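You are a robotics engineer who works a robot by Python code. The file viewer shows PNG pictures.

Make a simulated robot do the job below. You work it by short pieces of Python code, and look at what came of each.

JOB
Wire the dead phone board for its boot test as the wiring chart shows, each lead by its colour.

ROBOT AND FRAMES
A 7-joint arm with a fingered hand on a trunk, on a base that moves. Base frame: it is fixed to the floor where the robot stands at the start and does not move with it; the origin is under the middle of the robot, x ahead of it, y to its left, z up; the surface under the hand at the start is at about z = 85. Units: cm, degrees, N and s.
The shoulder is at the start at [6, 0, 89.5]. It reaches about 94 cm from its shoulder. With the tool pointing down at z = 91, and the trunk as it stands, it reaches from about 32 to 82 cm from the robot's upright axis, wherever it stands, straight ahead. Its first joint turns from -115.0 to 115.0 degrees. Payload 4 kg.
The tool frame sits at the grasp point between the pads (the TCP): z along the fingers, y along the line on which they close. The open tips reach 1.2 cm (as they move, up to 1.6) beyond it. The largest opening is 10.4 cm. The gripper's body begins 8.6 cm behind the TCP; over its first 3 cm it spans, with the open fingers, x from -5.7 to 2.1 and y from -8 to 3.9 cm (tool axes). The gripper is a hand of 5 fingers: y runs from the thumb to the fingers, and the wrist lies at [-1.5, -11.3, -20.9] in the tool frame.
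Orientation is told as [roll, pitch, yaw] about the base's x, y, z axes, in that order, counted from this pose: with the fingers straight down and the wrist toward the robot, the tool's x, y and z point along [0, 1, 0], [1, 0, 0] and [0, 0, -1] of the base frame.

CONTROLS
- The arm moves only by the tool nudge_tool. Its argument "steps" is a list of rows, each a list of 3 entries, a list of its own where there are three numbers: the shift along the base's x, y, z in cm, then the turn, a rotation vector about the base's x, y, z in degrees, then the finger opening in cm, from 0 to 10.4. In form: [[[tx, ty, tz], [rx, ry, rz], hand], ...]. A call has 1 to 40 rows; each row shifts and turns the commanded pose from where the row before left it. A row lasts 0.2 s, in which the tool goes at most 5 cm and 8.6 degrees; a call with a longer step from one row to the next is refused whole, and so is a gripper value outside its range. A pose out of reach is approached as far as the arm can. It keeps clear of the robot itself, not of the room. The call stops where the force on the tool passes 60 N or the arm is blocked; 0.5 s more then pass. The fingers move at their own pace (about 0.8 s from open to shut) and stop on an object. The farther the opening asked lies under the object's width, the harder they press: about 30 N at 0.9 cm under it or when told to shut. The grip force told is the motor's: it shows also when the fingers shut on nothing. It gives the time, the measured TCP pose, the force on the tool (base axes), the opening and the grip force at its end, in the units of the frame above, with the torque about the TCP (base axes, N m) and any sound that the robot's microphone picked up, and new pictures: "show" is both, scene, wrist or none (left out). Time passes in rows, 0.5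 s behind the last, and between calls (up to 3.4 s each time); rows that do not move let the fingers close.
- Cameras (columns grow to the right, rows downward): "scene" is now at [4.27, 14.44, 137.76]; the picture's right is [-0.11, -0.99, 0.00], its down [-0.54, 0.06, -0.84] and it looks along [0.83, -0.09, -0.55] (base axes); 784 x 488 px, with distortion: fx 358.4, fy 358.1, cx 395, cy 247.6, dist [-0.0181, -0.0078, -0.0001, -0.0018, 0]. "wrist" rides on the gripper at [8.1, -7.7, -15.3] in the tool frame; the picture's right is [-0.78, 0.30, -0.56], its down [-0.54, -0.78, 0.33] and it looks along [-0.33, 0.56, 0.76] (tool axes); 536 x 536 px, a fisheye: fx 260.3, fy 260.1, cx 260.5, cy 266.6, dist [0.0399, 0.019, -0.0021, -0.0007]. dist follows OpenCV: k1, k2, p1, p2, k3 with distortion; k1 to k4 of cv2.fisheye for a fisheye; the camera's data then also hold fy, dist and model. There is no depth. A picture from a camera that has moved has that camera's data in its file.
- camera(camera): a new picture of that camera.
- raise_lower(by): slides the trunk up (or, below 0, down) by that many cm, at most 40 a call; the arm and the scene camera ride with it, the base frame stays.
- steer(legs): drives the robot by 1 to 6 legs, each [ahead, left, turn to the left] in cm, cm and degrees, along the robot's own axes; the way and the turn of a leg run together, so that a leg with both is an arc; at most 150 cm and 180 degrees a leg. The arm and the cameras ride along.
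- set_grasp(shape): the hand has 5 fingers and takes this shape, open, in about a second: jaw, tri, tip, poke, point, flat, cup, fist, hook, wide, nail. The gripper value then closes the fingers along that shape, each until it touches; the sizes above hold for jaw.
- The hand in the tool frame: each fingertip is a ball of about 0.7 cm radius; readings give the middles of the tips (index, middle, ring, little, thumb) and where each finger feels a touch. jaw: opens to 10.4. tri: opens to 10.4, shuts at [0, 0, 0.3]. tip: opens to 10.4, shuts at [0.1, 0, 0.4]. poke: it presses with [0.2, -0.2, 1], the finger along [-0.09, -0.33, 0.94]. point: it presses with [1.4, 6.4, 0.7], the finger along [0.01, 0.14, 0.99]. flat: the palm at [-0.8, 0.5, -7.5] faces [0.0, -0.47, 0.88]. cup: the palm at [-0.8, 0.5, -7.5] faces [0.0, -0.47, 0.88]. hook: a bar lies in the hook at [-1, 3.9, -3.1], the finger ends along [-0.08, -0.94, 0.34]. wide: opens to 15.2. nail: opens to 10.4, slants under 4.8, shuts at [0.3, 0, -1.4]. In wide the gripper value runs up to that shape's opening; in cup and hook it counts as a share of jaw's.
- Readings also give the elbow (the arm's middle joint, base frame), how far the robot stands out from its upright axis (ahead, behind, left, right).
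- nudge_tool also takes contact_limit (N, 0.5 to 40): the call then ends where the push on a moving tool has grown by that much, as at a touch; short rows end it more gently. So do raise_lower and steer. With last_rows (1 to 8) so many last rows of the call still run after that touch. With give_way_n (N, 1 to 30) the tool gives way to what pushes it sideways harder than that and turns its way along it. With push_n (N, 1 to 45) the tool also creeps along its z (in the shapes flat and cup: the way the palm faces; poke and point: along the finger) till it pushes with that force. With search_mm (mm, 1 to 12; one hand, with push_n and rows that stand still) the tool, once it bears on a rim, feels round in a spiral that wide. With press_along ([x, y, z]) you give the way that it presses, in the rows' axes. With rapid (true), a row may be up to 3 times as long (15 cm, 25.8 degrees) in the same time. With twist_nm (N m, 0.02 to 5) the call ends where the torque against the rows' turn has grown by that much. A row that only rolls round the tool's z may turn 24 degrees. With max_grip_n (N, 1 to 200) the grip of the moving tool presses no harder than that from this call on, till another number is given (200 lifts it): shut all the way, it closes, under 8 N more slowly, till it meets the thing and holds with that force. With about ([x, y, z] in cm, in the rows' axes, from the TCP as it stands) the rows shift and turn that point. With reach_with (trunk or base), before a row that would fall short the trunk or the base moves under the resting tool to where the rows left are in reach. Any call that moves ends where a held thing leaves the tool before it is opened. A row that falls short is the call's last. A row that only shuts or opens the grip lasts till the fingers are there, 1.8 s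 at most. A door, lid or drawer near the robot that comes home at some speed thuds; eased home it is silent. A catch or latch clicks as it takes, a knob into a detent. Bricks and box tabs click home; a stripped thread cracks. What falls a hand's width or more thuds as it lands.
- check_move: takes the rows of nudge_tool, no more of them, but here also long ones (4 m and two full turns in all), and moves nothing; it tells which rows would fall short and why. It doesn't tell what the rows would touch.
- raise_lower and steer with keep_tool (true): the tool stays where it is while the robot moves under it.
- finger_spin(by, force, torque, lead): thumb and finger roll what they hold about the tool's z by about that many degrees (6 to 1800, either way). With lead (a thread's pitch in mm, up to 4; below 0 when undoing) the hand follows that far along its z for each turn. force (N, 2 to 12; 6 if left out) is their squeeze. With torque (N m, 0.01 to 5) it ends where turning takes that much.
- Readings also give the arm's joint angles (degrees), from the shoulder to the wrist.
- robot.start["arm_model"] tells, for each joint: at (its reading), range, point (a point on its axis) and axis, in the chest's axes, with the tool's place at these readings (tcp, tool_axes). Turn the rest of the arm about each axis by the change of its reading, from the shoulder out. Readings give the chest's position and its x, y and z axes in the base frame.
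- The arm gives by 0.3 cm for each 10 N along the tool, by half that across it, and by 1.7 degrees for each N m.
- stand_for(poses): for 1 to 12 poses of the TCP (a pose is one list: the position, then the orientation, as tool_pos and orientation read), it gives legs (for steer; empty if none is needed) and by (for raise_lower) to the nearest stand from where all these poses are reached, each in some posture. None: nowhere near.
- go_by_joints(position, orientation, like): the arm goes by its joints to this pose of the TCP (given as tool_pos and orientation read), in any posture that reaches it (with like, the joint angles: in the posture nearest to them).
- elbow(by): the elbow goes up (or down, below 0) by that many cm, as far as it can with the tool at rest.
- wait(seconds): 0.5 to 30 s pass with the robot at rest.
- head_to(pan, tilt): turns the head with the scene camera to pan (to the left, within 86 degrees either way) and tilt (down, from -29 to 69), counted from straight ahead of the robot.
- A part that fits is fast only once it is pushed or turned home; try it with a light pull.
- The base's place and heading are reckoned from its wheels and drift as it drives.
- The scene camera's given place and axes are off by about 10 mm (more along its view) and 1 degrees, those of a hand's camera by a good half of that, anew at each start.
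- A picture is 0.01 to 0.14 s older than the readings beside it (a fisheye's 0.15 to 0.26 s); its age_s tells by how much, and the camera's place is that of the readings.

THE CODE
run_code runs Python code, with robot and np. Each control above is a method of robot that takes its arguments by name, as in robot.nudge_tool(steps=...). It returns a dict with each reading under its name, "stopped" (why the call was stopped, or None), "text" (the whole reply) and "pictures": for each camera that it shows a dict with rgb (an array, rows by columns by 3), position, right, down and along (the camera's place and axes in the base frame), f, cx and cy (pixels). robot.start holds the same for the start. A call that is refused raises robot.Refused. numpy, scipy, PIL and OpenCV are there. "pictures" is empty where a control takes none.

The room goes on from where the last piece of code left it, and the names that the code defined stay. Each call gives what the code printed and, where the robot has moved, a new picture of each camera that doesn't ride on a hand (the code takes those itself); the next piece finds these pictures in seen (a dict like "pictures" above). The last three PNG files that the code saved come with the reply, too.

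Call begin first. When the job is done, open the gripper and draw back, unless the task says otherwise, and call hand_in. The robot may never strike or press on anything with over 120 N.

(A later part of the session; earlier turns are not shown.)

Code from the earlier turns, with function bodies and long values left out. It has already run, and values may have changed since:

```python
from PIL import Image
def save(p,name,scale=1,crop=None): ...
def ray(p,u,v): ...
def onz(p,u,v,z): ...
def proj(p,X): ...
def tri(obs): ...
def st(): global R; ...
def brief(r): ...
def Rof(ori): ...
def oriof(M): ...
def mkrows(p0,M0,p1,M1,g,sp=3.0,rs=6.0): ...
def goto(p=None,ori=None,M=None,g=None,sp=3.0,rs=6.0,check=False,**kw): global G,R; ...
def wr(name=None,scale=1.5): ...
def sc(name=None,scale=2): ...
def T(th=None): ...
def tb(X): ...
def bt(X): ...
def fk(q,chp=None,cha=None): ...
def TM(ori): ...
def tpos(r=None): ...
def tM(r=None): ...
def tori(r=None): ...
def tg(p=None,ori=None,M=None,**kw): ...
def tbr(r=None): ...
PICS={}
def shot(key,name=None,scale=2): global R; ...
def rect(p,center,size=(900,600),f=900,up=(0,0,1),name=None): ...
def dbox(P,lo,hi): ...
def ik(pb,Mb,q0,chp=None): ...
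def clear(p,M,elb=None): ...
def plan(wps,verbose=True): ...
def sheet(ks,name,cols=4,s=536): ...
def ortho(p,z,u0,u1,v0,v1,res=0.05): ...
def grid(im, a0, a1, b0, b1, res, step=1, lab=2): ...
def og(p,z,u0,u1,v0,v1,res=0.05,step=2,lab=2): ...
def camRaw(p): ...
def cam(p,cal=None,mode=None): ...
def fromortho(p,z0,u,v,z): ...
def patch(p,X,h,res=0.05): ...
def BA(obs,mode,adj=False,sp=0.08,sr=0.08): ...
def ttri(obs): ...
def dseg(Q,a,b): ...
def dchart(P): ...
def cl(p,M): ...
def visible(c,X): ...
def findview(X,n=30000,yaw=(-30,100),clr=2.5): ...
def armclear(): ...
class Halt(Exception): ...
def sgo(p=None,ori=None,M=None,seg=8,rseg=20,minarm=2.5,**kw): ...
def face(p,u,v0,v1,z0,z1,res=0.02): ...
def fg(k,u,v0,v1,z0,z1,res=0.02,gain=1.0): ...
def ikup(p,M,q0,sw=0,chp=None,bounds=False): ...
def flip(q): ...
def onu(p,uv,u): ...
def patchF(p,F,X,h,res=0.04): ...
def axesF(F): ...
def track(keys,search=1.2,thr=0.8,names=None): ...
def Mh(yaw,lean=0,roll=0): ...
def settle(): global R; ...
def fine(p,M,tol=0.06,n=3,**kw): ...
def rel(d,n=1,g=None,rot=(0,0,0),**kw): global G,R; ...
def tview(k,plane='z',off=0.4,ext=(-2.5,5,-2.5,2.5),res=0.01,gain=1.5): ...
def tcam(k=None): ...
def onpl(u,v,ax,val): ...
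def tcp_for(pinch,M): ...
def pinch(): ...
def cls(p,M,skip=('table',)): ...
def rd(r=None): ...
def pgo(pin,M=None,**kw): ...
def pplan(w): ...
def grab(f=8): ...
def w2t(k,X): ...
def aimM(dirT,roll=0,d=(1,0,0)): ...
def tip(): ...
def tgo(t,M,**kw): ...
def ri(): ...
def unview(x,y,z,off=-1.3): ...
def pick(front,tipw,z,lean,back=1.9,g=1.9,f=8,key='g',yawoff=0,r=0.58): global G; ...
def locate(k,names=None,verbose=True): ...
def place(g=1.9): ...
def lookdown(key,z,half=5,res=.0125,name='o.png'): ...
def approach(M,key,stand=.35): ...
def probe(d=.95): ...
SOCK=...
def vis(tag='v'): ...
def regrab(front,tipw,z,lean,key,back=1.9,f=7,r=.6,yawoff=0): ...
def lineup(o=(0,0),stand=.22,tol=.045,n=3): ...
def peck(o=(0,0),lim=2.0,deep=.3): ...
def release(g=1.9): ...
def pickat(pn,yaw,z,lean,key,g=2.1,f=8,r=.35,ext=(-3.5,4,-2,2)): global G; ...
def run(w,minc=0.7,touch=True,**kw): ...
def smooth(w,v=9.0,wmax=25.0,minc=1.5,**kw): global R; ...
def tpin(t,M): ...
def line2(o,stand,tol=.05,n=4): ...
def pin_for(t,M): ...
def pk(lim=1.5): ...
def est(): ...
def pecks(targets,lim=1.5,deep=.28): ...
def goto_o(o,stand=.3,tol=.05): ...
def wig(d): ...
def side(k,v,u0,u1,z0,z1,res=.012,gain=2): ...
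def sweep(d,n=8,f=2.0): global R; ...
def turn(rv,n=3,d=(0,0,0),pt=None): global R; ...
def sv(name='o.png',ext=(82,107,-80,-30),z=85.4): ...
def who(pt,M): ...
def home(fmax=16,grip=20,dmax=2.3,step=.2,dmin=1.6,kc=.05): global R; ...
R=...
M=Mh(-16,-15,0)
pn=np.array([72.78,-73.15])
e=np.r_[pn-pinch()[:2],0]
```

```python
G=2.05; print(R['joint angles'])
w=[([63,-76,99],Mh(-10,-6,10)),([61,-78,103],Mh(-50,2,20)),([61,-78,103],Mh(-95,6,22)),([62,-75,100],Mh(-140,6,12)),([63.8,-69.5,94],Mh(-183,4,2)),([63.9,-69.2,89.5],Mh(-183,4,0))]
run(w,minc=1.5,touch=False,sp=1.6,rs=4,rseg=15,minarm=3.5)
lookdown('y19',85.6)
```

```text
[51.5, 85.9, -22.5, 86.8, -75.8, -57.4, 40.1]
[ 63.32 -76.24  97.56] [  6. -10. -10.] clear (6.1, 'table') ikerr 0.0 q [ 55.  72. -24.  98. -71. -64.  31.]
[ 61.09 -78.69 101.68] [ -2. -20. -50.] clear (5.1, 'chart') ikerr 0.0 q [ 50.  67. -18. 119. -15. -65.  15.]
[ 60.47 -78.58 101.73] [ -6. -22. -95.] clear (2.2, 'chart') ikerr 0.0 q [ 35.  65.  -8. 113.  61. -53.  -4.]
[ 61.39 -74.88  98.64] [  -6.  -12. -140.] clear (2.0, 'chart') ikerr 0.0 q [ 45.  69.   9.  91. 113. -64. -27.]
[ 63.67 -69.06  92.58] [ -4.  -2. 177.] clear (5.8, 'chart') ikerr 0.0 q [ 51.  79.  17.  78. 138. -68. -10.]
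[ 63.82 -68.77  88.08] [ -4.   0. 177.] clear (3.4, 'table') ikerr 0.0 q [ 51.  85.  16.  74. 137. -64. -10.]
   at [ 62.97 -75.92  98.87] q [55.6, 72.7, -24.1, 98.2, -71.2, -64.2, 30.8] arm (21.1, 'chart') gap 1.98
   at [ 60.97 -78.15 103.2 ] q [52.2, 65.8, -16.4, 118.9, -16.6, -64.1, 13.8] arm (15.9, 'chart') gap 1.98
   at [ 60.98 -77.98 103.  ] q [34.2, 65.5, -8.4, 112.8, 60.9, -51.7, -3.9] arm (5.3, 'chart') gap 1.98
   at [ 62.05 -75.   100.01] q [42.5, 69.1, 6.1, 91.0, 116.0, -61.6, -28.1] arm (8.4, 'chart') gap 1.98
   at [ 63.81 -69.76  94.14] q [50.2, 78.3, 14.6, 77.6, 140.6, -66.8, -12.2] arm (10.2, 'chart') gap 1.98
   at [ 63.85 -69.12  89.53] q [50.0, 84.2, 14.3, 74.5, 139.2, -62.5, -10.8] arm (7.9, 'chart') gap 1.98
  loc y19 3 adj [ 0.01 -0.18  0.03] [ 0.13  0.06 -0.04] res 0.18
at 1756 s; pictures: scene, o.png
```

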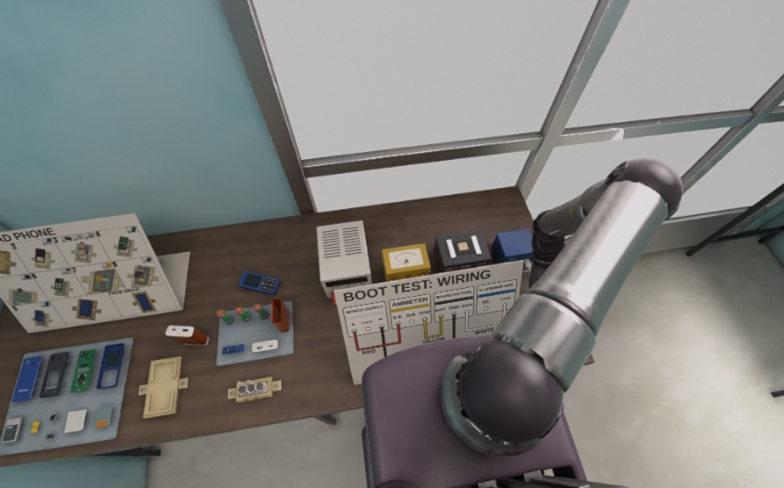

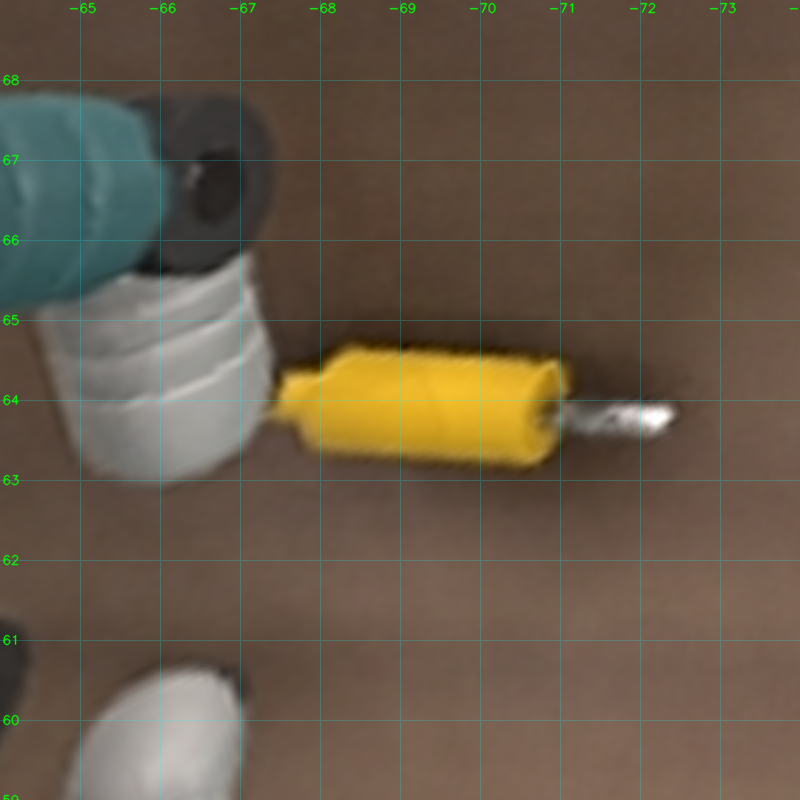

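```python
pickat([63.95,-68.88],-183.2,85.0,4,'y20',g=2.05,f=8,r=.6,ext=(-2.5,5,-2,2))
```

```text
{'usbA': 3.5}
  pinch [ 63.89 -68.74  86.53] F [ 0.5  -0.01 -0.04] gap 1.98 grip 0.1 tips [0.27, 1.81, -1.34] [0.28, -1.84, -1.54] touch None | None 
  pinch [ 63.95 -68.84  85.8 ] F [-0.41 -0.71  0.4 ] gap 2.1 grip 0.0 tips [0.28, 1.85, -1.47] [0.17, -1.82, -1.42] touch [[0.58, 1.36, -0.68], None, None, None, None] | stopped in row 9: the force on the tool changed by as much as was asked; the commanded pose now lies on the row's line, as far along as the tool got 
  pinch [ 63.96 -68.84  85.75] F [-0.91  0.3   3.69] gap 0.82 grip 5.7 tips [0.42, 1.07, -1.37] [0.25, -1.29, -1.48] touch [[0.51, 0.88, -1.1], None, None, None, [0.32, -0.71, -1.39]] | None 
  pinch [ 63.95 -68.86  85.75] F [-1.04  0.61  4.02] gap 0.72 grip 8.1 tips [0.41, 0.86, -1.37] [0.25, -1.29, -1.48] touch [[0.58, 0.81, -1.09], None, None, None, [0.31, -0.69, -1.43]] | None 
  pinch [ 63.86 -68.9   87.36] F [0.03 0.1  0.2 ] gap 0.64 grip 7.9 tips [0.41, 0.86, -1.37] [0.25, -1.29, -1.48] touch [[0.41, 0.53, -1.32], None, None, None, [0.3, -0.74, -1.42]] | None 
  loc y20a 2 adj [-0.04  0.05 -0.03] [ 0.12  0.07 -0.07] res 0.18
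at 1768 s; pictures: scene, t.png
```

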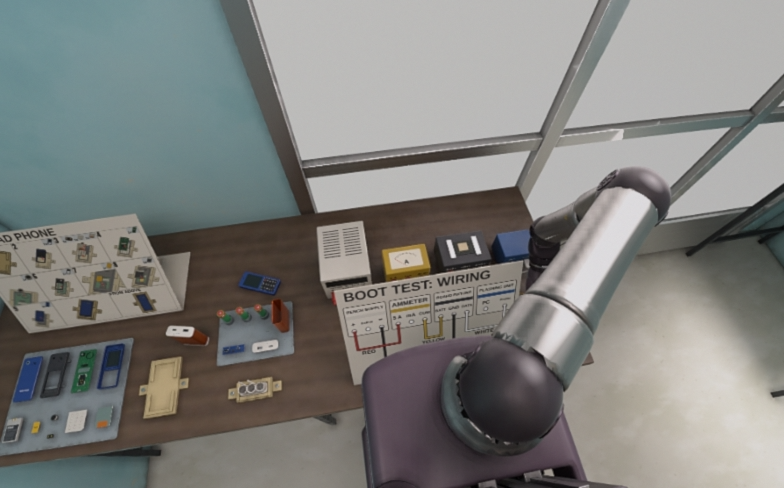

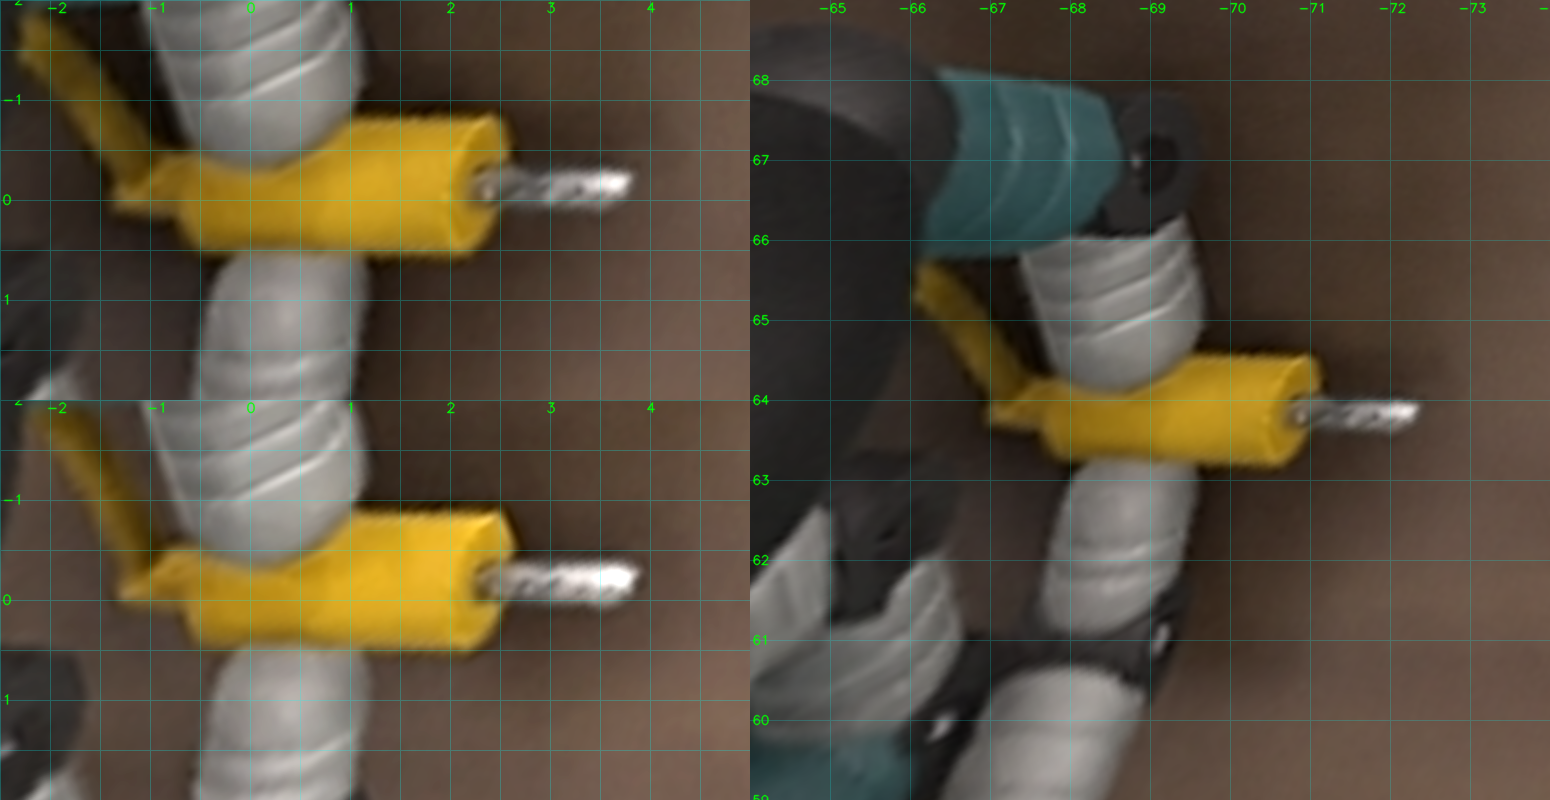

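```python
S=np.array(SOCK['BATT']); tipT=unview(3.88,-.22,-1.39); print(tipT)
M=Mh(-91.5,3.5,17); pf=pin_for(S+[-.45,0,.05],M); print(pf)
w=[([65.5,-68,93],Mh(-170,5,4)),([70,-65,97],Mh(-130,7,10)),([73,-58,98],Mh(-93,8,15)),([pf[0]+.3,-47.2,96.5],Mh(-91,7,17))]
run(w,minc=1.0,minarm=1.5,sp=1.0,rs=4,rseg=20)
if abs(R['joint angles'][2])>12: R=robot.elbow(by=2); print(R['joint angles'],armclear())
shot('y21'); save(PICS['y21'],'w.png',2)
Image.fromarray(np.vstack([tview(k_,off=-1.3,ext=(-2.5,5,-1.5,1.5),gain=1.2) for k_ in ['y20a','y21']])).save('t.png')
```

```text
[ 3.91 -0.27 -1.39]
[ 72.38 -47.2   89.03]
[ 65.23 -67.59  91.59] [  -5.   -4. -170.] clear (4.0, 'table') ikerr 0.0 q [ 45.  80.  14.  78. 135. -67. -15.]
[ 69.39 -64.94  95.64] [  -7.  -10. -130.] clear (4.2, 'chart') ikerr 0.0 q [ 30.  74.  12.  89. 116. -65. -23.]
[ 72.45 -58.43  96.68] [ -8. -15. -93.] clear (3.4, 'chart') ikerr 0.0 q [ 14.  71.   9. 104.  92. -61. -16.]
[ 72.16 -47.7   95.19] [ -7. -17. -91.] clear (3.3, 'chart') ikerr 0.0 q [  2.  76.  15. 103.  98. -69.  -8.]
   at [ 65.61 -68.19  93.  ] q [45.2, 80.5, 14.7, 77.4, 134.4, -67.0, -15.3] arm (8.5, 'chart') gap 0.64
   at [ 70.08 -64.89  97.07] q [30.5, 73.9, 12.0, 88.9, 115.6, -65.0, -23.3] arm (9.5, 'chart') gap 0.68
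   at [ 73.03 -58.06  97.93] q [14.2, 71.4, 8.4, 103.7, 91.8, -60.4, -15.7] arm (5.8, 'chart') gap 0.68
   at [ 72.63 -46.97  96.47] q [2.2, 75.9, 14.8, 103.1, 97.8, -68.7, -7.5] arm (3.8, 'chart') gap 0.68
[-3.5, 74.7, 8.9, 103.1, 102.8, -63.1, -8.5] (3.9, 'chart')
at 1786 s; pictures: scene, w.png, t.png
```

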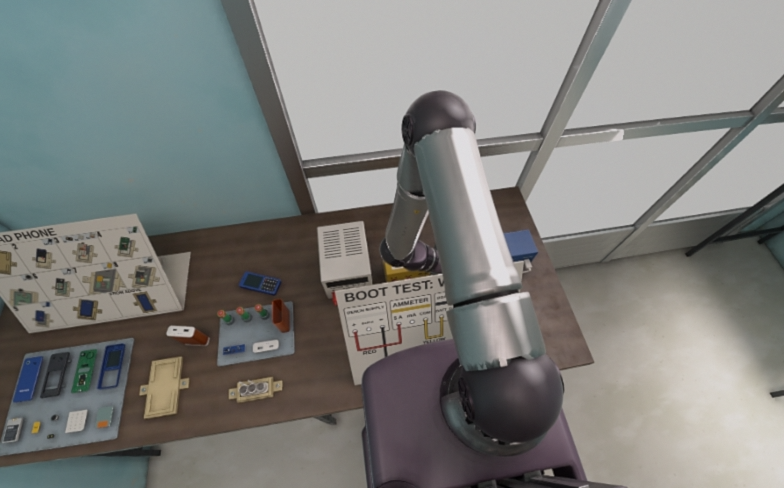

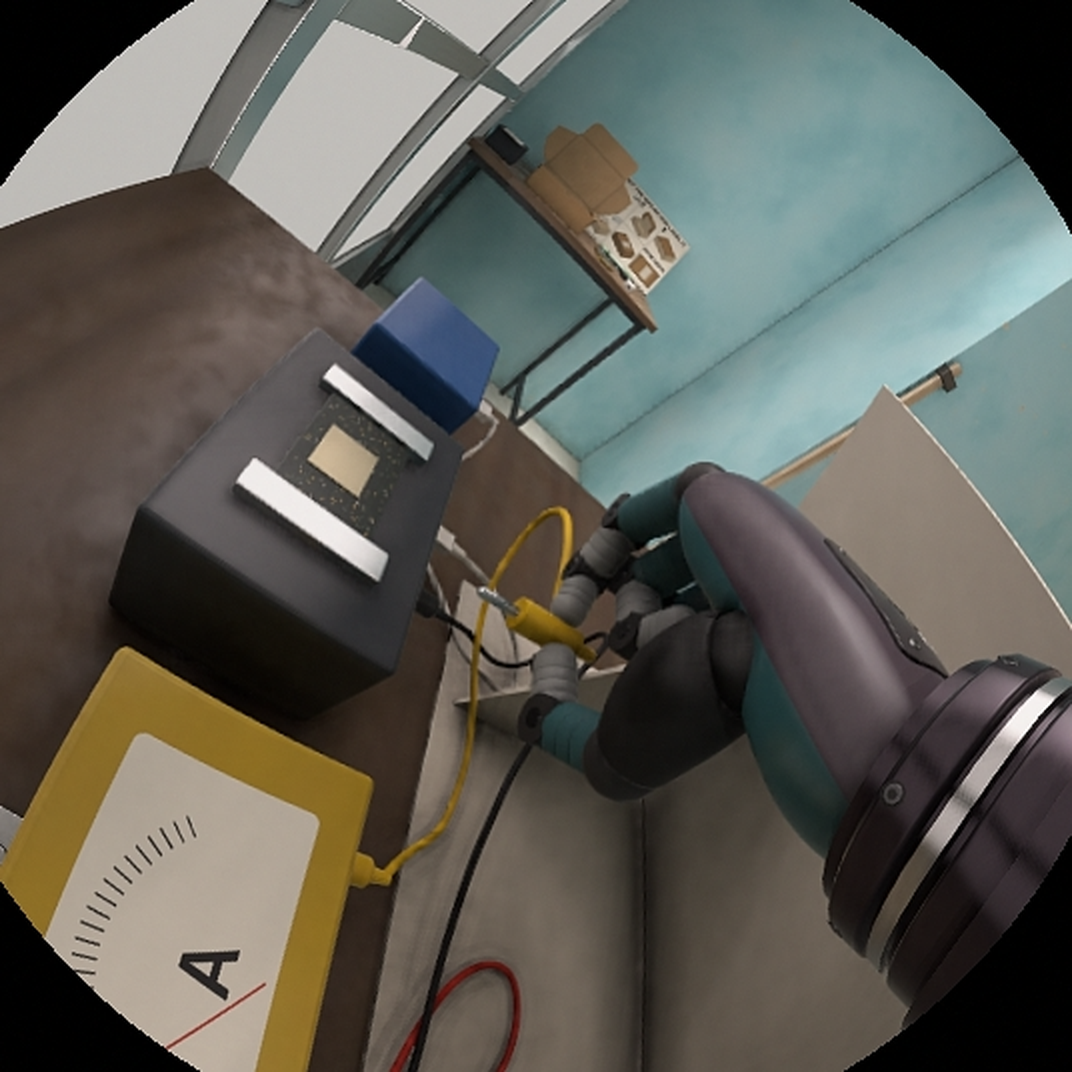

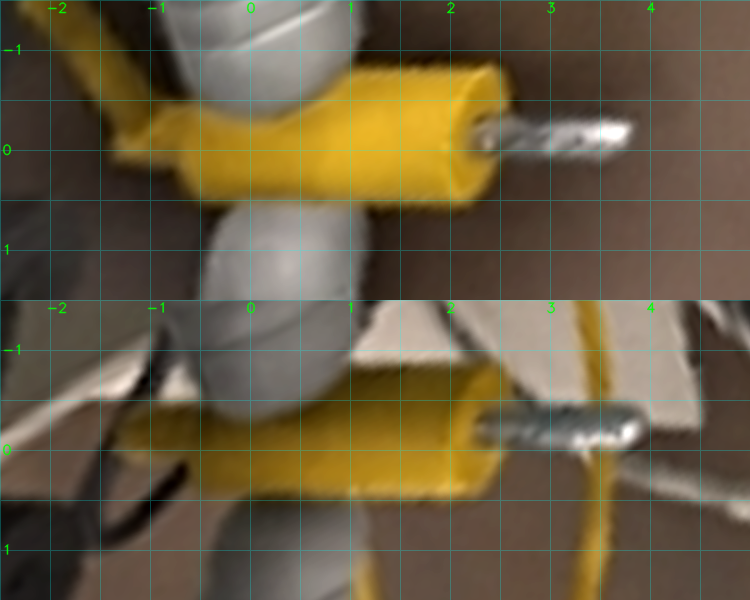

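```python
tipT=unview(3.91,-.22,-1.39); pf=pin_for(S+[-.45,0,.05],M)
run([([pf[0],pf[1]+.3,92],M)],minc=1.0,minarm=1.2,sp=.8,rs=3)
tg(tcp_for(pf,M),M=M,sp=.5,contact_limit=2); settle(); ri(); print(armclear())
goto_o((-.04,.05),stand=.33); locate(list(PICS)[-1]); ri()
rel([1.2,0,0],22,contact_limit=2); rel([0,0,0],3); F=tb(R['mean force']); e,k=est(); print(e,F,R['finger_gap'],R.get('touch'))
Image.fromarray(np.vstack([tview(k_,off=-1.3,ext=(-2.5,5,-1.5,1.5),gain=1.3) for k_ in ['y21',list(PICS)[-2],k]])).save('t.png')
```

```text
[ 71.91 -47.41  90.66] [ -3. -17. -92.] clear (1.8, 'chart') ikerr 0.0 q [ -6.  82.   7.  99. 100. -61.  -1.]
   at [ 72.25 -46.91  92.02] q [-5.4, 82.3, 7.3, 98.9, 99.4, -61.3, -1.1] arm (1.7, 'chart') gap 0.57
  tip-S [-0.51 -0.14 -0.03] F [ 0.25  0.07 -0.15] gap 0.57 grip 8.0 touch [[0.28, 0.53, -1.14], None, None, None, [0.23, -0.69, -1.37]] | None []
(1.6, 'chart')
  at [-0.39  0.02  0.02]
  loc v89 5 adj [ 0.13 -0.08  0.09] [ 0.1   0.06 -0.17] res 0.11
  tip-S [-0.31 -0.08 -0.02] F [-0.14  0.25 -0.8 ] gap 0.57 grip 7.7 touch [[0.35, 0.53, -1.18], None, None, None, [0.21, -0.66, -1.43]] | None []
[ 0.61  0.03 -0.07] [-0.39 -0.26  0.41] 0.54 [[0.29, 0.44, -1.2], None, None, None, [0.2, -0.72, -1.42]]
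at 1801 s; pictures: scene, t.png
```

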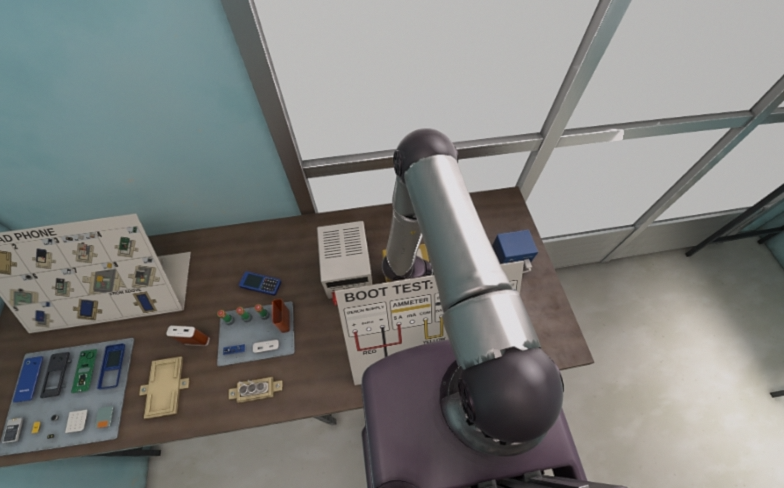

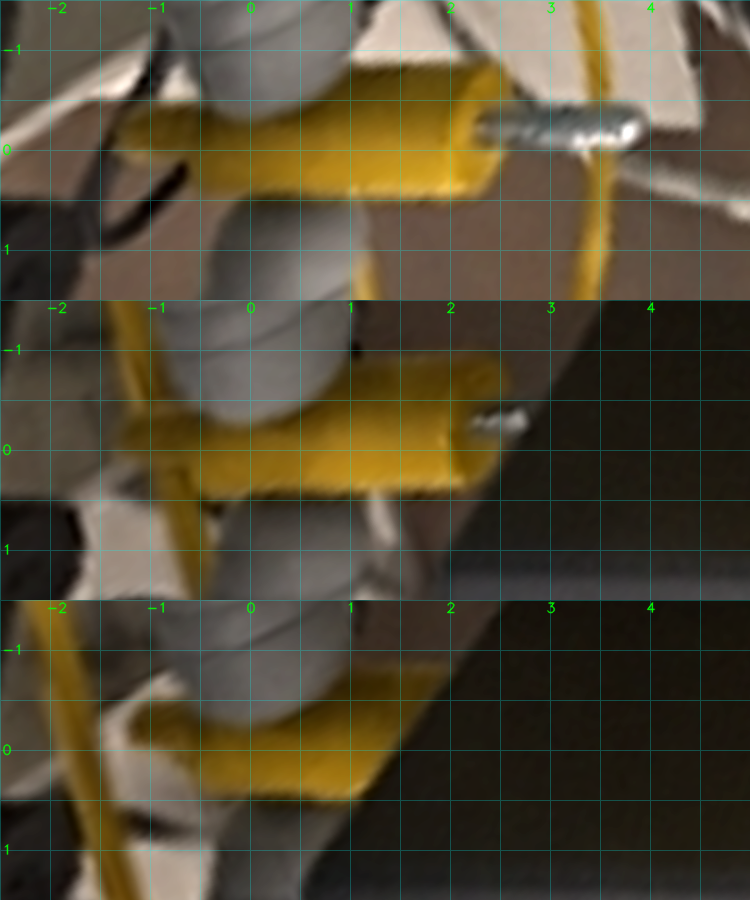

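```python
snap=home(); print(snap)
```

```text
d [ 0.54 -0.02  0.02] F [-1.8  -0.11  0.21] gap 0.5 None [[0.36, 0.48, -1.25], None, None, None, [0.19, -0.62, -1.32]]
  d [ 0.72 -0.03  0.07] F [-3.27 -0.76  0.38] gap 0.5 None [[0.29, 0.45, -1.21], None, None, None, [0.1, -0.63, -1.37]]
  d [ 1.08 -0.02  0.11] F [-2.19 -0.68  0.31] gap 0.49 None [[0.34, 0.45, -1.28], None, None, None, [0.0, -0.56, -1.43]]
  d [ 1.08 -0.13 -0.09] F [-4.39 -0.32  1.17] gap 0.49 None [[0.35, 0.46, -1.2], None, None, None, [0.18, -0.61, -1.49]]
  d [ 1.23 -0.08 -0.  ] F [-8.2   0.57  0.58] gap 0.49 None [[0.27, 0.44, -1.15], None, None, None, [0.09, -0.61, -1.34]]
  d [ 1.32 -0.07  0.1 ] F [-10.47   0.33  -1.08] gap 0.46 None [[0.3, 0.54, -1.17], None, None, None, [0.01, -0.62, -1.37]]
  d [ 1.34 -0.13  0.03] F [-14.38   0.85   1.26] gap 0.47 None [[0.31, 0.51, -1.22], None, None, None, [0.04, -0.66, -1.46]]
  d [ 1.39 -0.09  0.05] F [-14.65   0.4    0.1 ] gap 0.46 None [[0.33, 0.51, -1.17], None, None, None, [-0.04, -0.55, -1.33]]
  d [ 1.51 -0.07  0.11] F [-14.75  -0.25   0.03] gap 0.46 None [[0.32, 0.51, -1.23], None, None, None, [-0.03, -0.55, -1.29]]
  d [ 1.81 -0.06  0.12] F [-9.14 -0.16  0.13] gap 0.46 snap [[0.27, 0.52, -1.18], None, None, None, [0.1, -0.59, -1.42]]
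  d [ 1.82 -0.07  0.12] F [-11.14   0.28  -0.56] gap 0.46 None [[0.22, 0.48, -1.28], None, None, None, [0.11, -0.6, -1.4]]
  d [ 1.94 -0.04 -0.  ] F [-16.51   0.45  -0.11] gap 0.46 None [[0.3, 0.55, -1.1], None, None, None, [0.02, -0.64, -1.23]]
True
at 1815 s; pictures: scene
```

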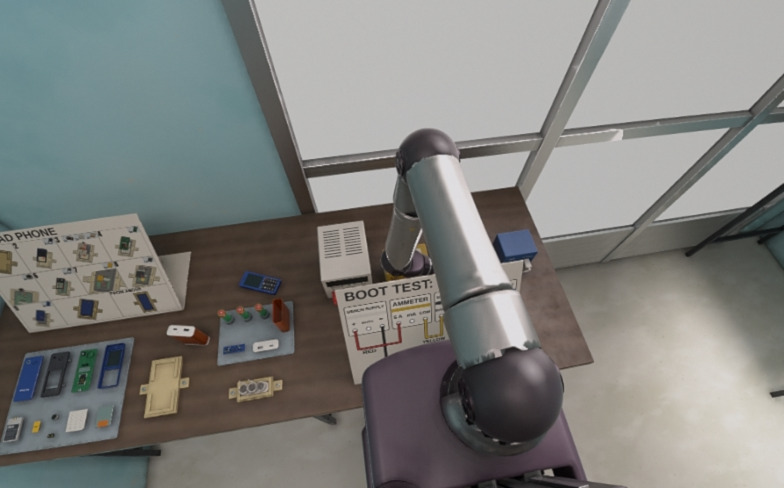

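```python
release(g=1.85)
up=-tM()[:,2]; rel(up*2.5+[-.3,0,0],6,contact_limit=2.5); ri()
w=[([73.5,-46.2,96],Mh(-91,6,17)),([74.5,-46,103],Mh(-90,8,17)),([76,-46,112],Mh(-90,6,20))]
run(w,minc=1.0,minarm=1.2,sp=1.0,rs=3)
shot('z1'); save(PICS['z1'],'w.png',2)
for k in ('f0','f2','d1','d2','d3','b2','b3','b4'):
    p=PICS[k]; print(k,tb(p['tp']).round(1),oriof(T().T@p['tM']).round(0),p['q'],tb(cam(p)['position']).round(1))
```

```text
tip-S [ 1.86 -0.02  0.13] F [-8.86  0.28 -0.55] gap 0.45 grip 20.4 touch [[0.24, 0.49, -1.17], None, None, None, [0.17, -0.64, -1.42]] | None []
  tip-S [ 1.85 -0.02  0.12] F [-5.17 -1.01 -0.62] gap 0.45 grip 20.2 touch [[0.3, 0.53, -1.21], None, None, None, [0.1, -0.64, -1.42]] | None []
  tip-S [ 1.73 -0.    0.16] F [ 0.03 -0.14 -1.27] gap 0.45 grip 19.3 touch [[0.37, 0.47, -1.23], None, None, None, [0.17, -0.68, -1.38]] | None []
  tip-S [1.72 0.11 0.14] F [ 0.27  0.04 -0.17] gap 1.94 grip 0.1 touch None | None []
  tip-S [ 1.51 -0.01  0.36] F [-1.2  -0.18 -0.2 ] gap 1.88 grip 0.0 touch None | None []
  tip-S [1.24 0.72 2.91] F [ 0.37 -0.52 -0.5 ] gap 1.88 grip 0.0 touch None | None []
[ 73.01 -46.7   94.68] [ -6. -17. -91.] clear (2.3, 'fix') ikerr 0.0 q [ -4.  76.  10. 101. 103. -65.  -8.]
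[ 73.97 -46.5  101.7 ] [ -8. -17. -90.] clear (3.4, 'chart') ikerr 0.0 q [ -2.  65.  12. 106. 107. -68. -16.]
[ 75.52 -46.58 110.71] [ -6. -20. -90.] clear (4.1, 'chart') ikerr 0.0 q [ -2.  52.  14. 110. 111. -74. -22.]
   at [ 73.75 -46.21  95.85] q [-3.9, 76.1, 9.8, 100.8, 102.6, -64.2, -8.1] arm (4.1, 'chart') gap 1.88
   at [ 74.29 -45.91 103.06] q [-1.8, 64.6, 12.7, 106.3, 107.1, -67.9, -16.2] arm (9.2, 'chart') gap 1.88
   at [ 76.11 -45.94 112.  ] q [-1.8, 52.0, 14.3, 110.0, 110.4, -74.2, -22.6] arm (16.0, 'chart') gap 1.88
f0 [ 80.1 -32.4 101.4] [ -0.  -0. -10.] [-50.6, 71.9, -39.7, 120.4, -14.8, -33.5, 68.0] [ 74.1 -21.8 117.1]
f2 [ 81.2 -25.4 102.5] [ 0. -5. -5.] [-22.3, 57.4, 0.1, 119.2, 28.0, -38.9, -1.7] [ 73.  -15.4 117.4]
d1 [ 89.8 -46.8  99. ] [-26. -14.  58.] [22.6, 71.9, -4.2, 96.1, -66.2, -54.5, -15.5] [ 71.7 -47.2 106.7]
d2 [ 90.1 -54.   98.9] [-26. -17.  55.] [29.2, 74.8, -7.1, 89.2, -71.9, -59.4, -9.2] [ 71.7 -53.7 106.1]
d3 [ 89.5 -63.1  99.4] [-20. -25.  45.] [38.5, 79.6, -9.5, 77.8, -77.6, -66.9, 6.5] [ 71.2 -61.6 106.5]
b2 [ 83.5 -26.9 109.9] [-0.  0. -1.] [5.4, 39.0, 25.5, 120.0, -122.8, 26.0, 128.1] [ 76.  -17.3 125.5]
b3 [ 85.7 -36.2 108. ] [ 0.  0. 18.] [34.8, 47.6, 35.6, 115.5, -150.9, 10.3, 114.2] [ 75.4 -30.  123.6]
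b4 [ 84.8 -50.  105.8] [ 0. -0. 19.] [56.0, 55.1, 38.0, 108.9, -146.2, -1.0, 88.7] [ 74.5 -43.9 121.3]
at 1832 s; pictures: scene, w.png
```

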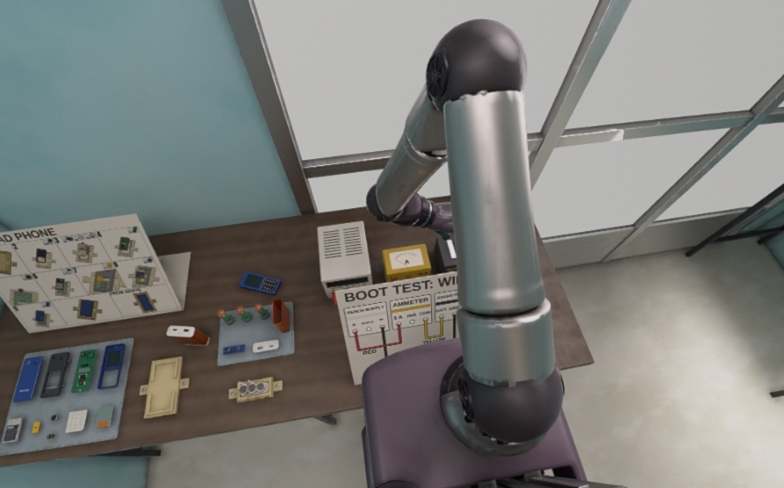

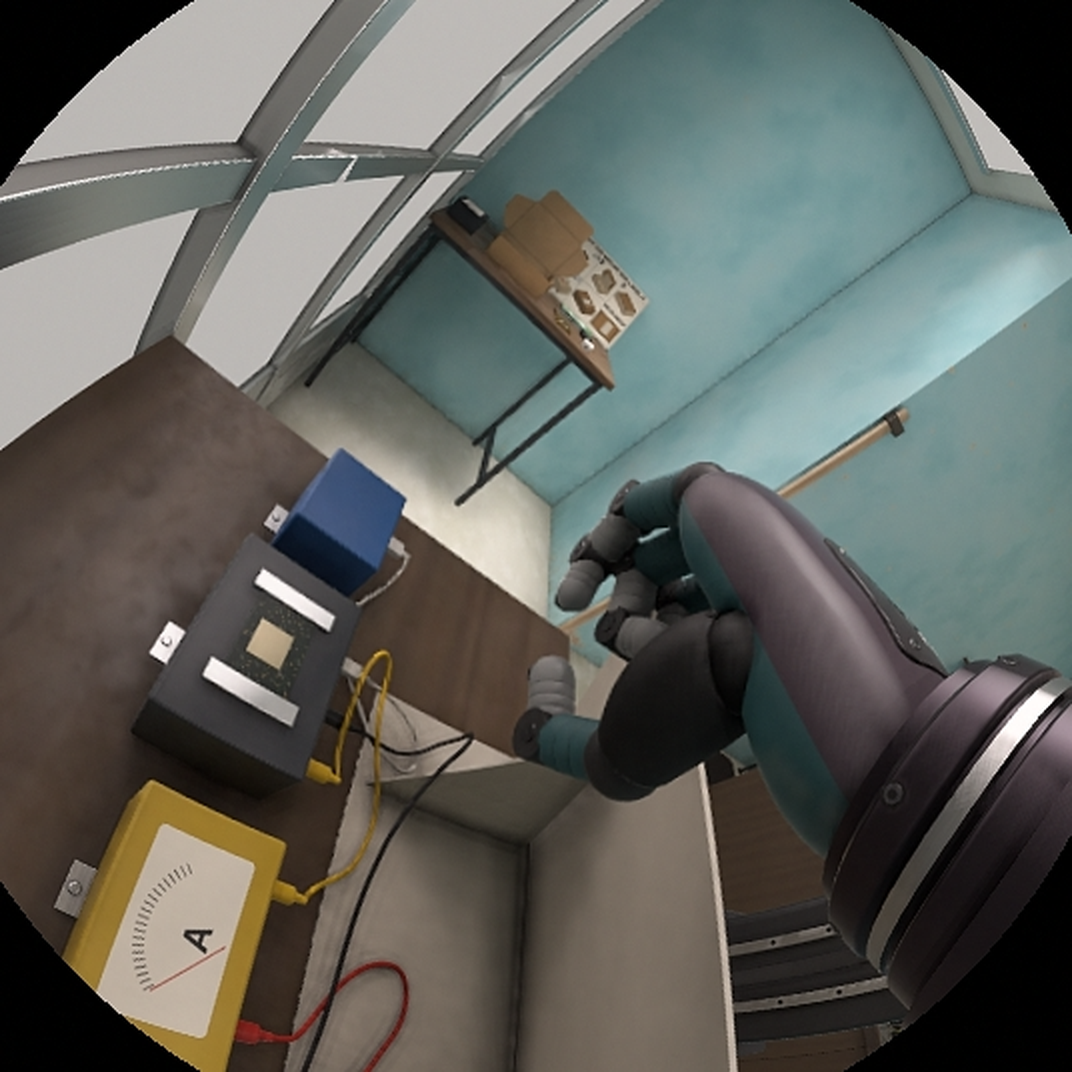

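```python
print(pinch(), G)
print(R['text'])
```

```text
[ 76.06 -45.97 111.99] 1.85
time_s: 1831.7
tool_pos: [85.52, -23.77, 110.71]
orientation: [-6.4, -20.4, -73.7]
wrist_force: [-0.3, 0.0, -1.2]
mean force: [0.28, -0.12, 0.04]
torque: [-0.02, 0.05, -0.04]
finger_gap: 1.88
gripper_force: 0.1
shape: nail
fingertips: [[0.31, 1.68, -1.32], [-0.93, -0.43, -4.73], [-2.44, -0.71, -5.51], [-3.6, -0.79, -6.24], [0.15, -1.67, -1.48]]
joint angles: [-1.8, 52.0, 14.3, 110.0, 110.4, -74.2, -22.7]
elbow: [73.73, -17.32, 159.2]
trunk travel left (down, up): [-95.4, 3.6]
robot x, y, heading: [41.65, -27.5, 15.3]
stands out: [48.8, 27.6, 27.6, 27.6]
chest position: [41.92, -27.04, 137.39]
chest axes: [[0.964, 0.2659, -0.0016], [-0.2659, 0.964, -0.0008], [0.0014, 0.0012, 1.0]]
head pan, tilt: [-10.0, 59.9]
at 1832 s; pictures: none, as the robot has not moved
```

```python
shot('f0','w.png',2)
```

```text
at 1832 s; pictures: scene, w.png
```

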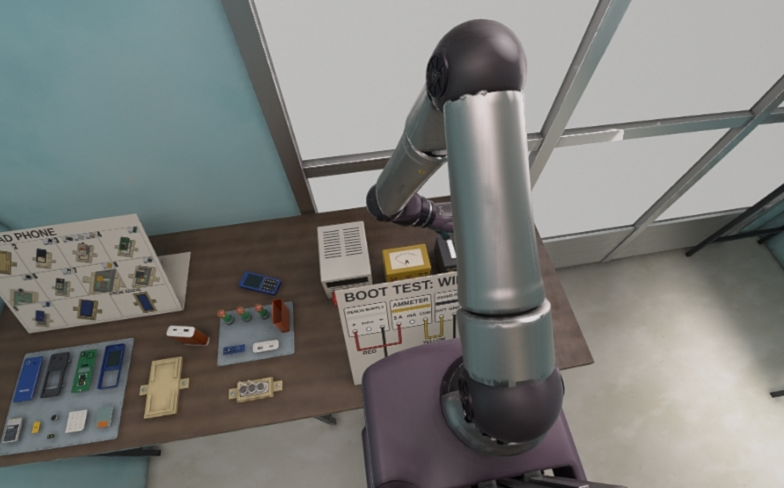

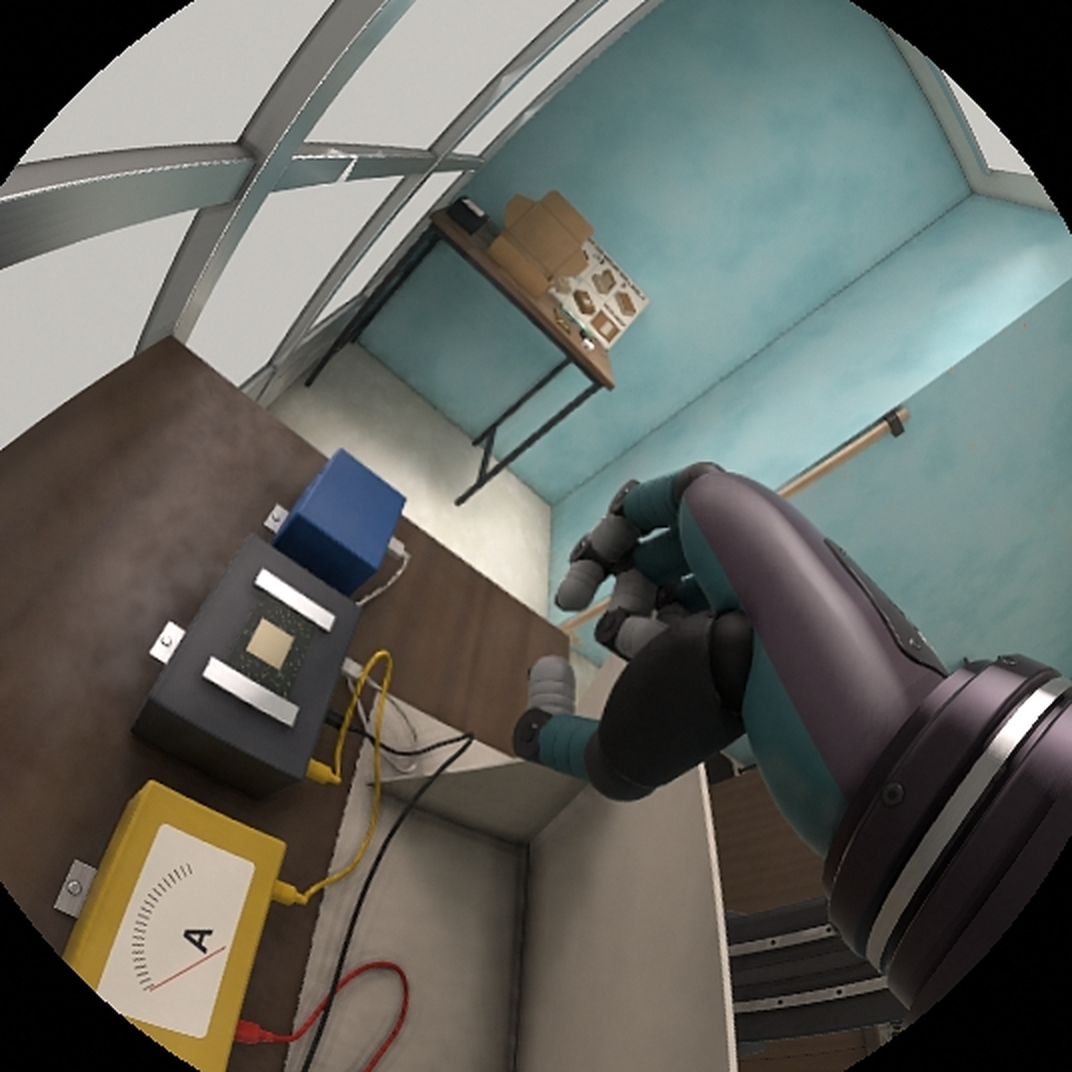

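```python
w=[(np.array([80,-48,114.]),Mh(-70,6,20)),(np.array([83,-52,114.]),Mh(-45,3,20)),(np.array([84,-56,114.]),Mh(-25,0,20)),(np.array([84,-60,112.]),Mh(-8,0,20)),(np.array([83,-60,106.]),Mh(-5,0,18))]
res=pplan(w)
for p,M in w:
    t=tcp_for(p,M); print(p, (t+M@np.array([8.1,-7.7,-15.3])).round(1), (M@np.array([-.33,.56,.76])).round(2))
```

```text
[ 79.75 -48.7  112.71] [ -6. -20. -70.] clear (8.5, 'chart') ikerr 0.0 q [ -0.  47.  12. 116.  92. -65. -28.]
[ 83.13 -52.7  112.69] [ -3. -20. -45.] clear (11.6, 'chart') ikerr 0.0 q [ 10.  44.   7. 124.  50. -52. -18.]
[ 84.4  -56.55 112.67] [  0. -20. -25.] clear (11.5, 'chart') ikerr 0.0 q [ 31.  44.   9. 124.   4. -45.  -8.]
[ 84.54 -60.41 110.67] [ -0. -20.  -8.] clear (9.6, 'chart') ikerr 0.0 q [ 47.  50.  11. 116. -34. -40.   1.]
[ 83.51 -60.38 104.65] [  0. -18.  -5.] clear (4.8, 'chart') ikerr 0.0 q [ 47.  59.   9. 112. -38. -43.  -1.]
[ 80. -48. 114.] [ 84.7 -34.  123.6] [-0.12 -0.87 -0.49]
[ 83. -52. 114.] [ 80.7 -37.7 124. ] [ 0.29 -0.81 -0.51]
[ 84. -56. 114.] [ 76.5 -43.9 124.4] [ 0.57 -0.63 -0.52]
[ 84. -60. 112.] [ 73.3 -50.7 122.4] [ 0.73 -0.44 -0.52]
[ 83. -60. 106.] [ 72.2 -51.3 116.8] [ 0.74 -0.4  -0.55]
at 1832 s; pictures: none, as the robot has not moved
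```

```python
run(w[:4],minc=4,touch=False,rseg=12,minarm=3.5,sp=1.5,rs=4)
p=shot('f1','w.png',2)
im=og(cam(p),89,68,80,-74,-34,0.03,1,2)
print(type(im))
try: im.save('o.png')
except Exception as e:
    from PIL import Image
    Image.fromarray(im).save('o.png')
```

```text
[ 79.75 -48.7  112.71] [ -6. -20. -70.] clear (8.5, 'chart') ikerr 0.0 q [ -0.  47.  12. 116.  92. -65. -28.]
[ 83.13 -52.7  112.69] [ -3. -20. -45.] clear (11.6, 'chart') ikerr 0.0 q [ 10.  44.   7. 124.  50. -52. -18.]
[ 84.4  -56.55 112.67] [  0. -20. -25.] clear (11.5, 'chart') ikerr 0.0 q [ 31.  44.   9. 124.   4. -45.  -8.]
[ 84.54 -60.41 110.67] [ -0. -20.  -8.] clear (9.6, 'chart') ikerr 0.0 q [ 47.  50.  11. 116. -34. -40.   1.]
   at [ 80.21 -48.15 114.1 ] q [0.4, 46.3, 11.5, 115.6, 92.2, -64.6, -28.6] arm (17.5, 'chart') gap 1.88
   at [ 83.01 -52.13 113.78] q [9.0, 44.0, 5.1, 123.9, 49.6, -51.1, -16.9] arm (16.2, 'chart') gap 1.88
   at [ 83.88 -56.11 114.17] q [28.1, 43.8, 5.3, 124.1, 2.8, -45.2, -5.0] arm (16.2, 'chart') gap 1.88
   at [ 83.8  -60.03 111.95] q [44.6, 49.6, 8.1, 116.2, -35.6, -41.7, 4.3] arm (14.0, 'chart') gap 1.88
<class 'numpy.ndarray'>
at 1845 s; pictures: scene, w.png, o.png
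```

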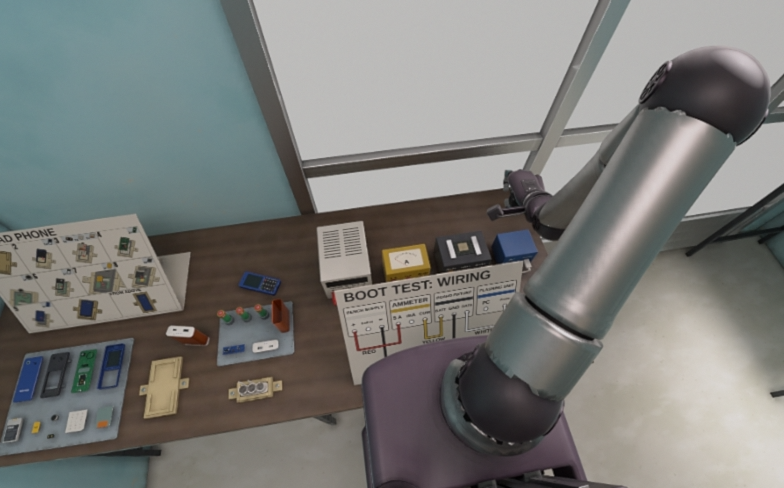

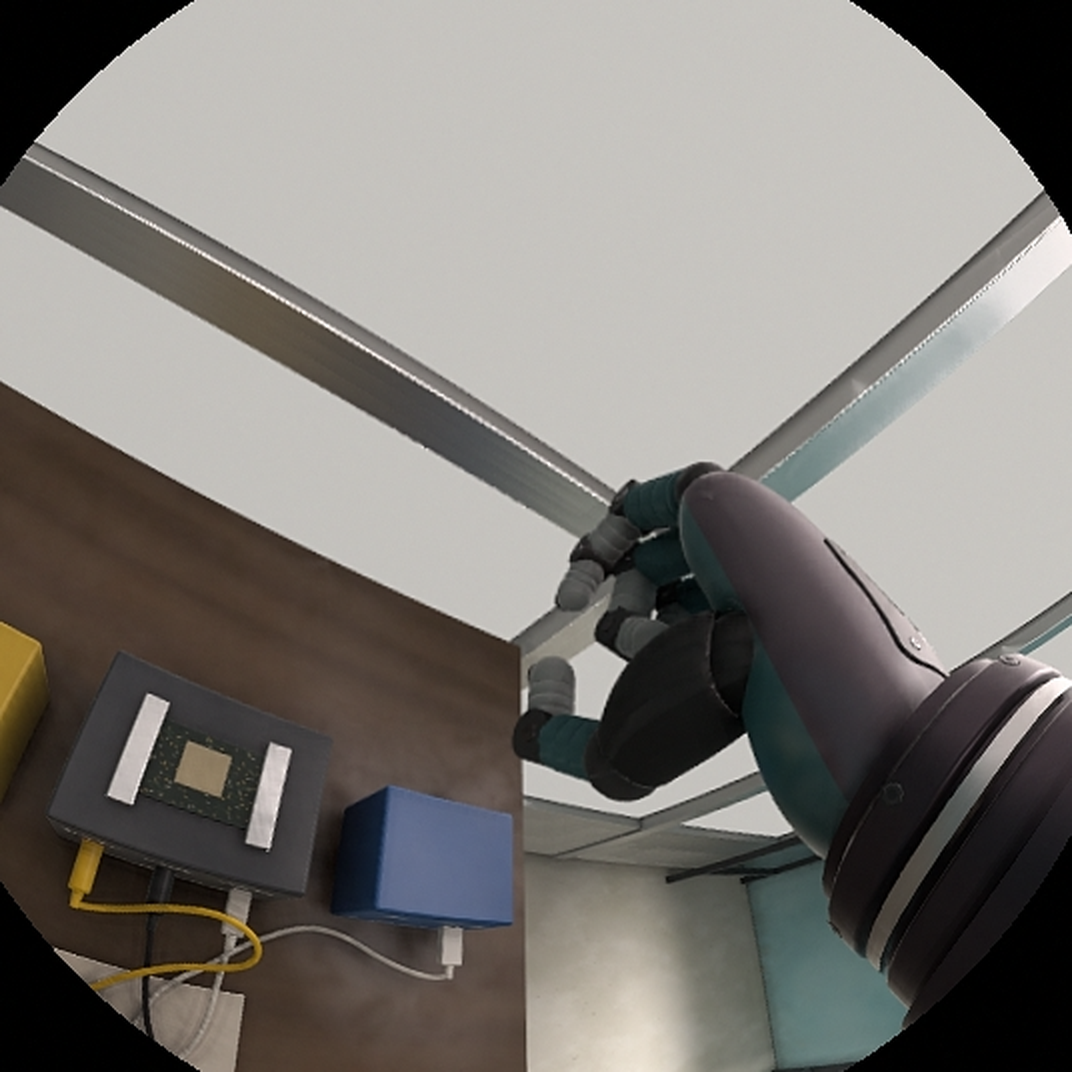

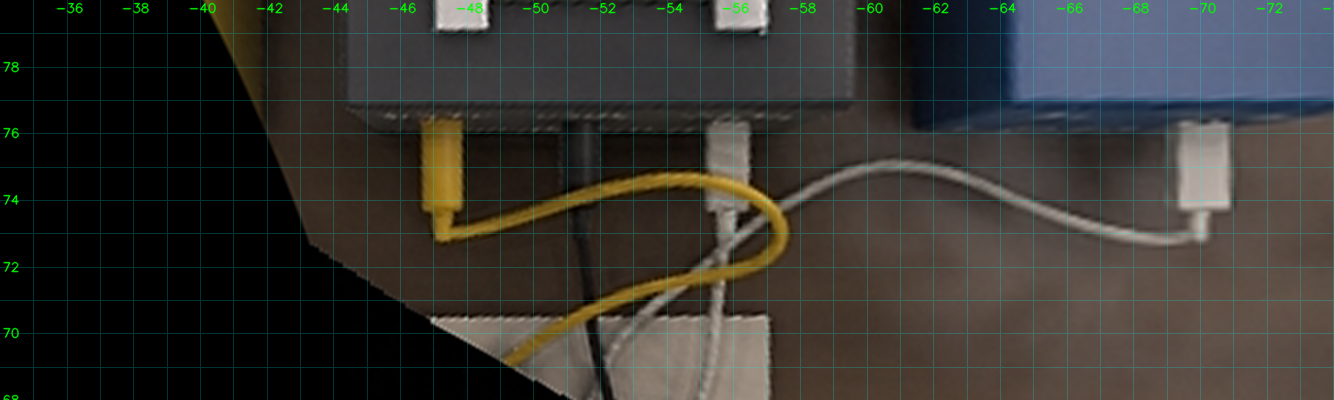

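```python
from PIL import Image
run([(np.array([84,-46,112.]),Mh(-8,0,20))],minc=4,touch=False,rseg=12,minarm=3.5,sp=1.5,rs=4)
p=shot('f2')
Image.fromarray(og(cam(p),89,68,80,-58,-26,0.025,1,2)).save('o.png')
run([(np.array([82.5,-30,114.]),Mh(-8,0,20))],minc=3.5,touch=False,rseg=12,minarm=3.5,sp=1.5,rs=4)
p=shot('f3','w.png',2)
Image.fromarray(og(cam(p),89.4,68,80,-42,-10,0.025,1,2)).save('o2.png')
```

```text
[ 84.54 -46.41 110.67] [ -0. -20.  -8.] clear (9.4, 'chart') ikerr 0.0 q [ 24.  48.  10. 127.  -5. -50.  -8.]
   at [ 84.07 -45.9  111.81] q [24.2, 47.8, 9.9, 127.3, -5.5, -50.8, -8.4] arm (13.9, 'chart') gap 1.88
[ 83.04 -30.41 112.67] [ -0. -20.  -8.] clear (9.6, 'chart') ikerr 0.0 q [  0.  45.  19. 130.  30. -57. -18.]
   at [ 82.79 -30.   113.88] q [-0.3, 44.5, 18.1, 130.5, 29.3, -56.6, -16.6] arm (15.9, 'chart') gap 1.88
at 1852 s; pictures: scene, o.png, w.png, o2.png
```

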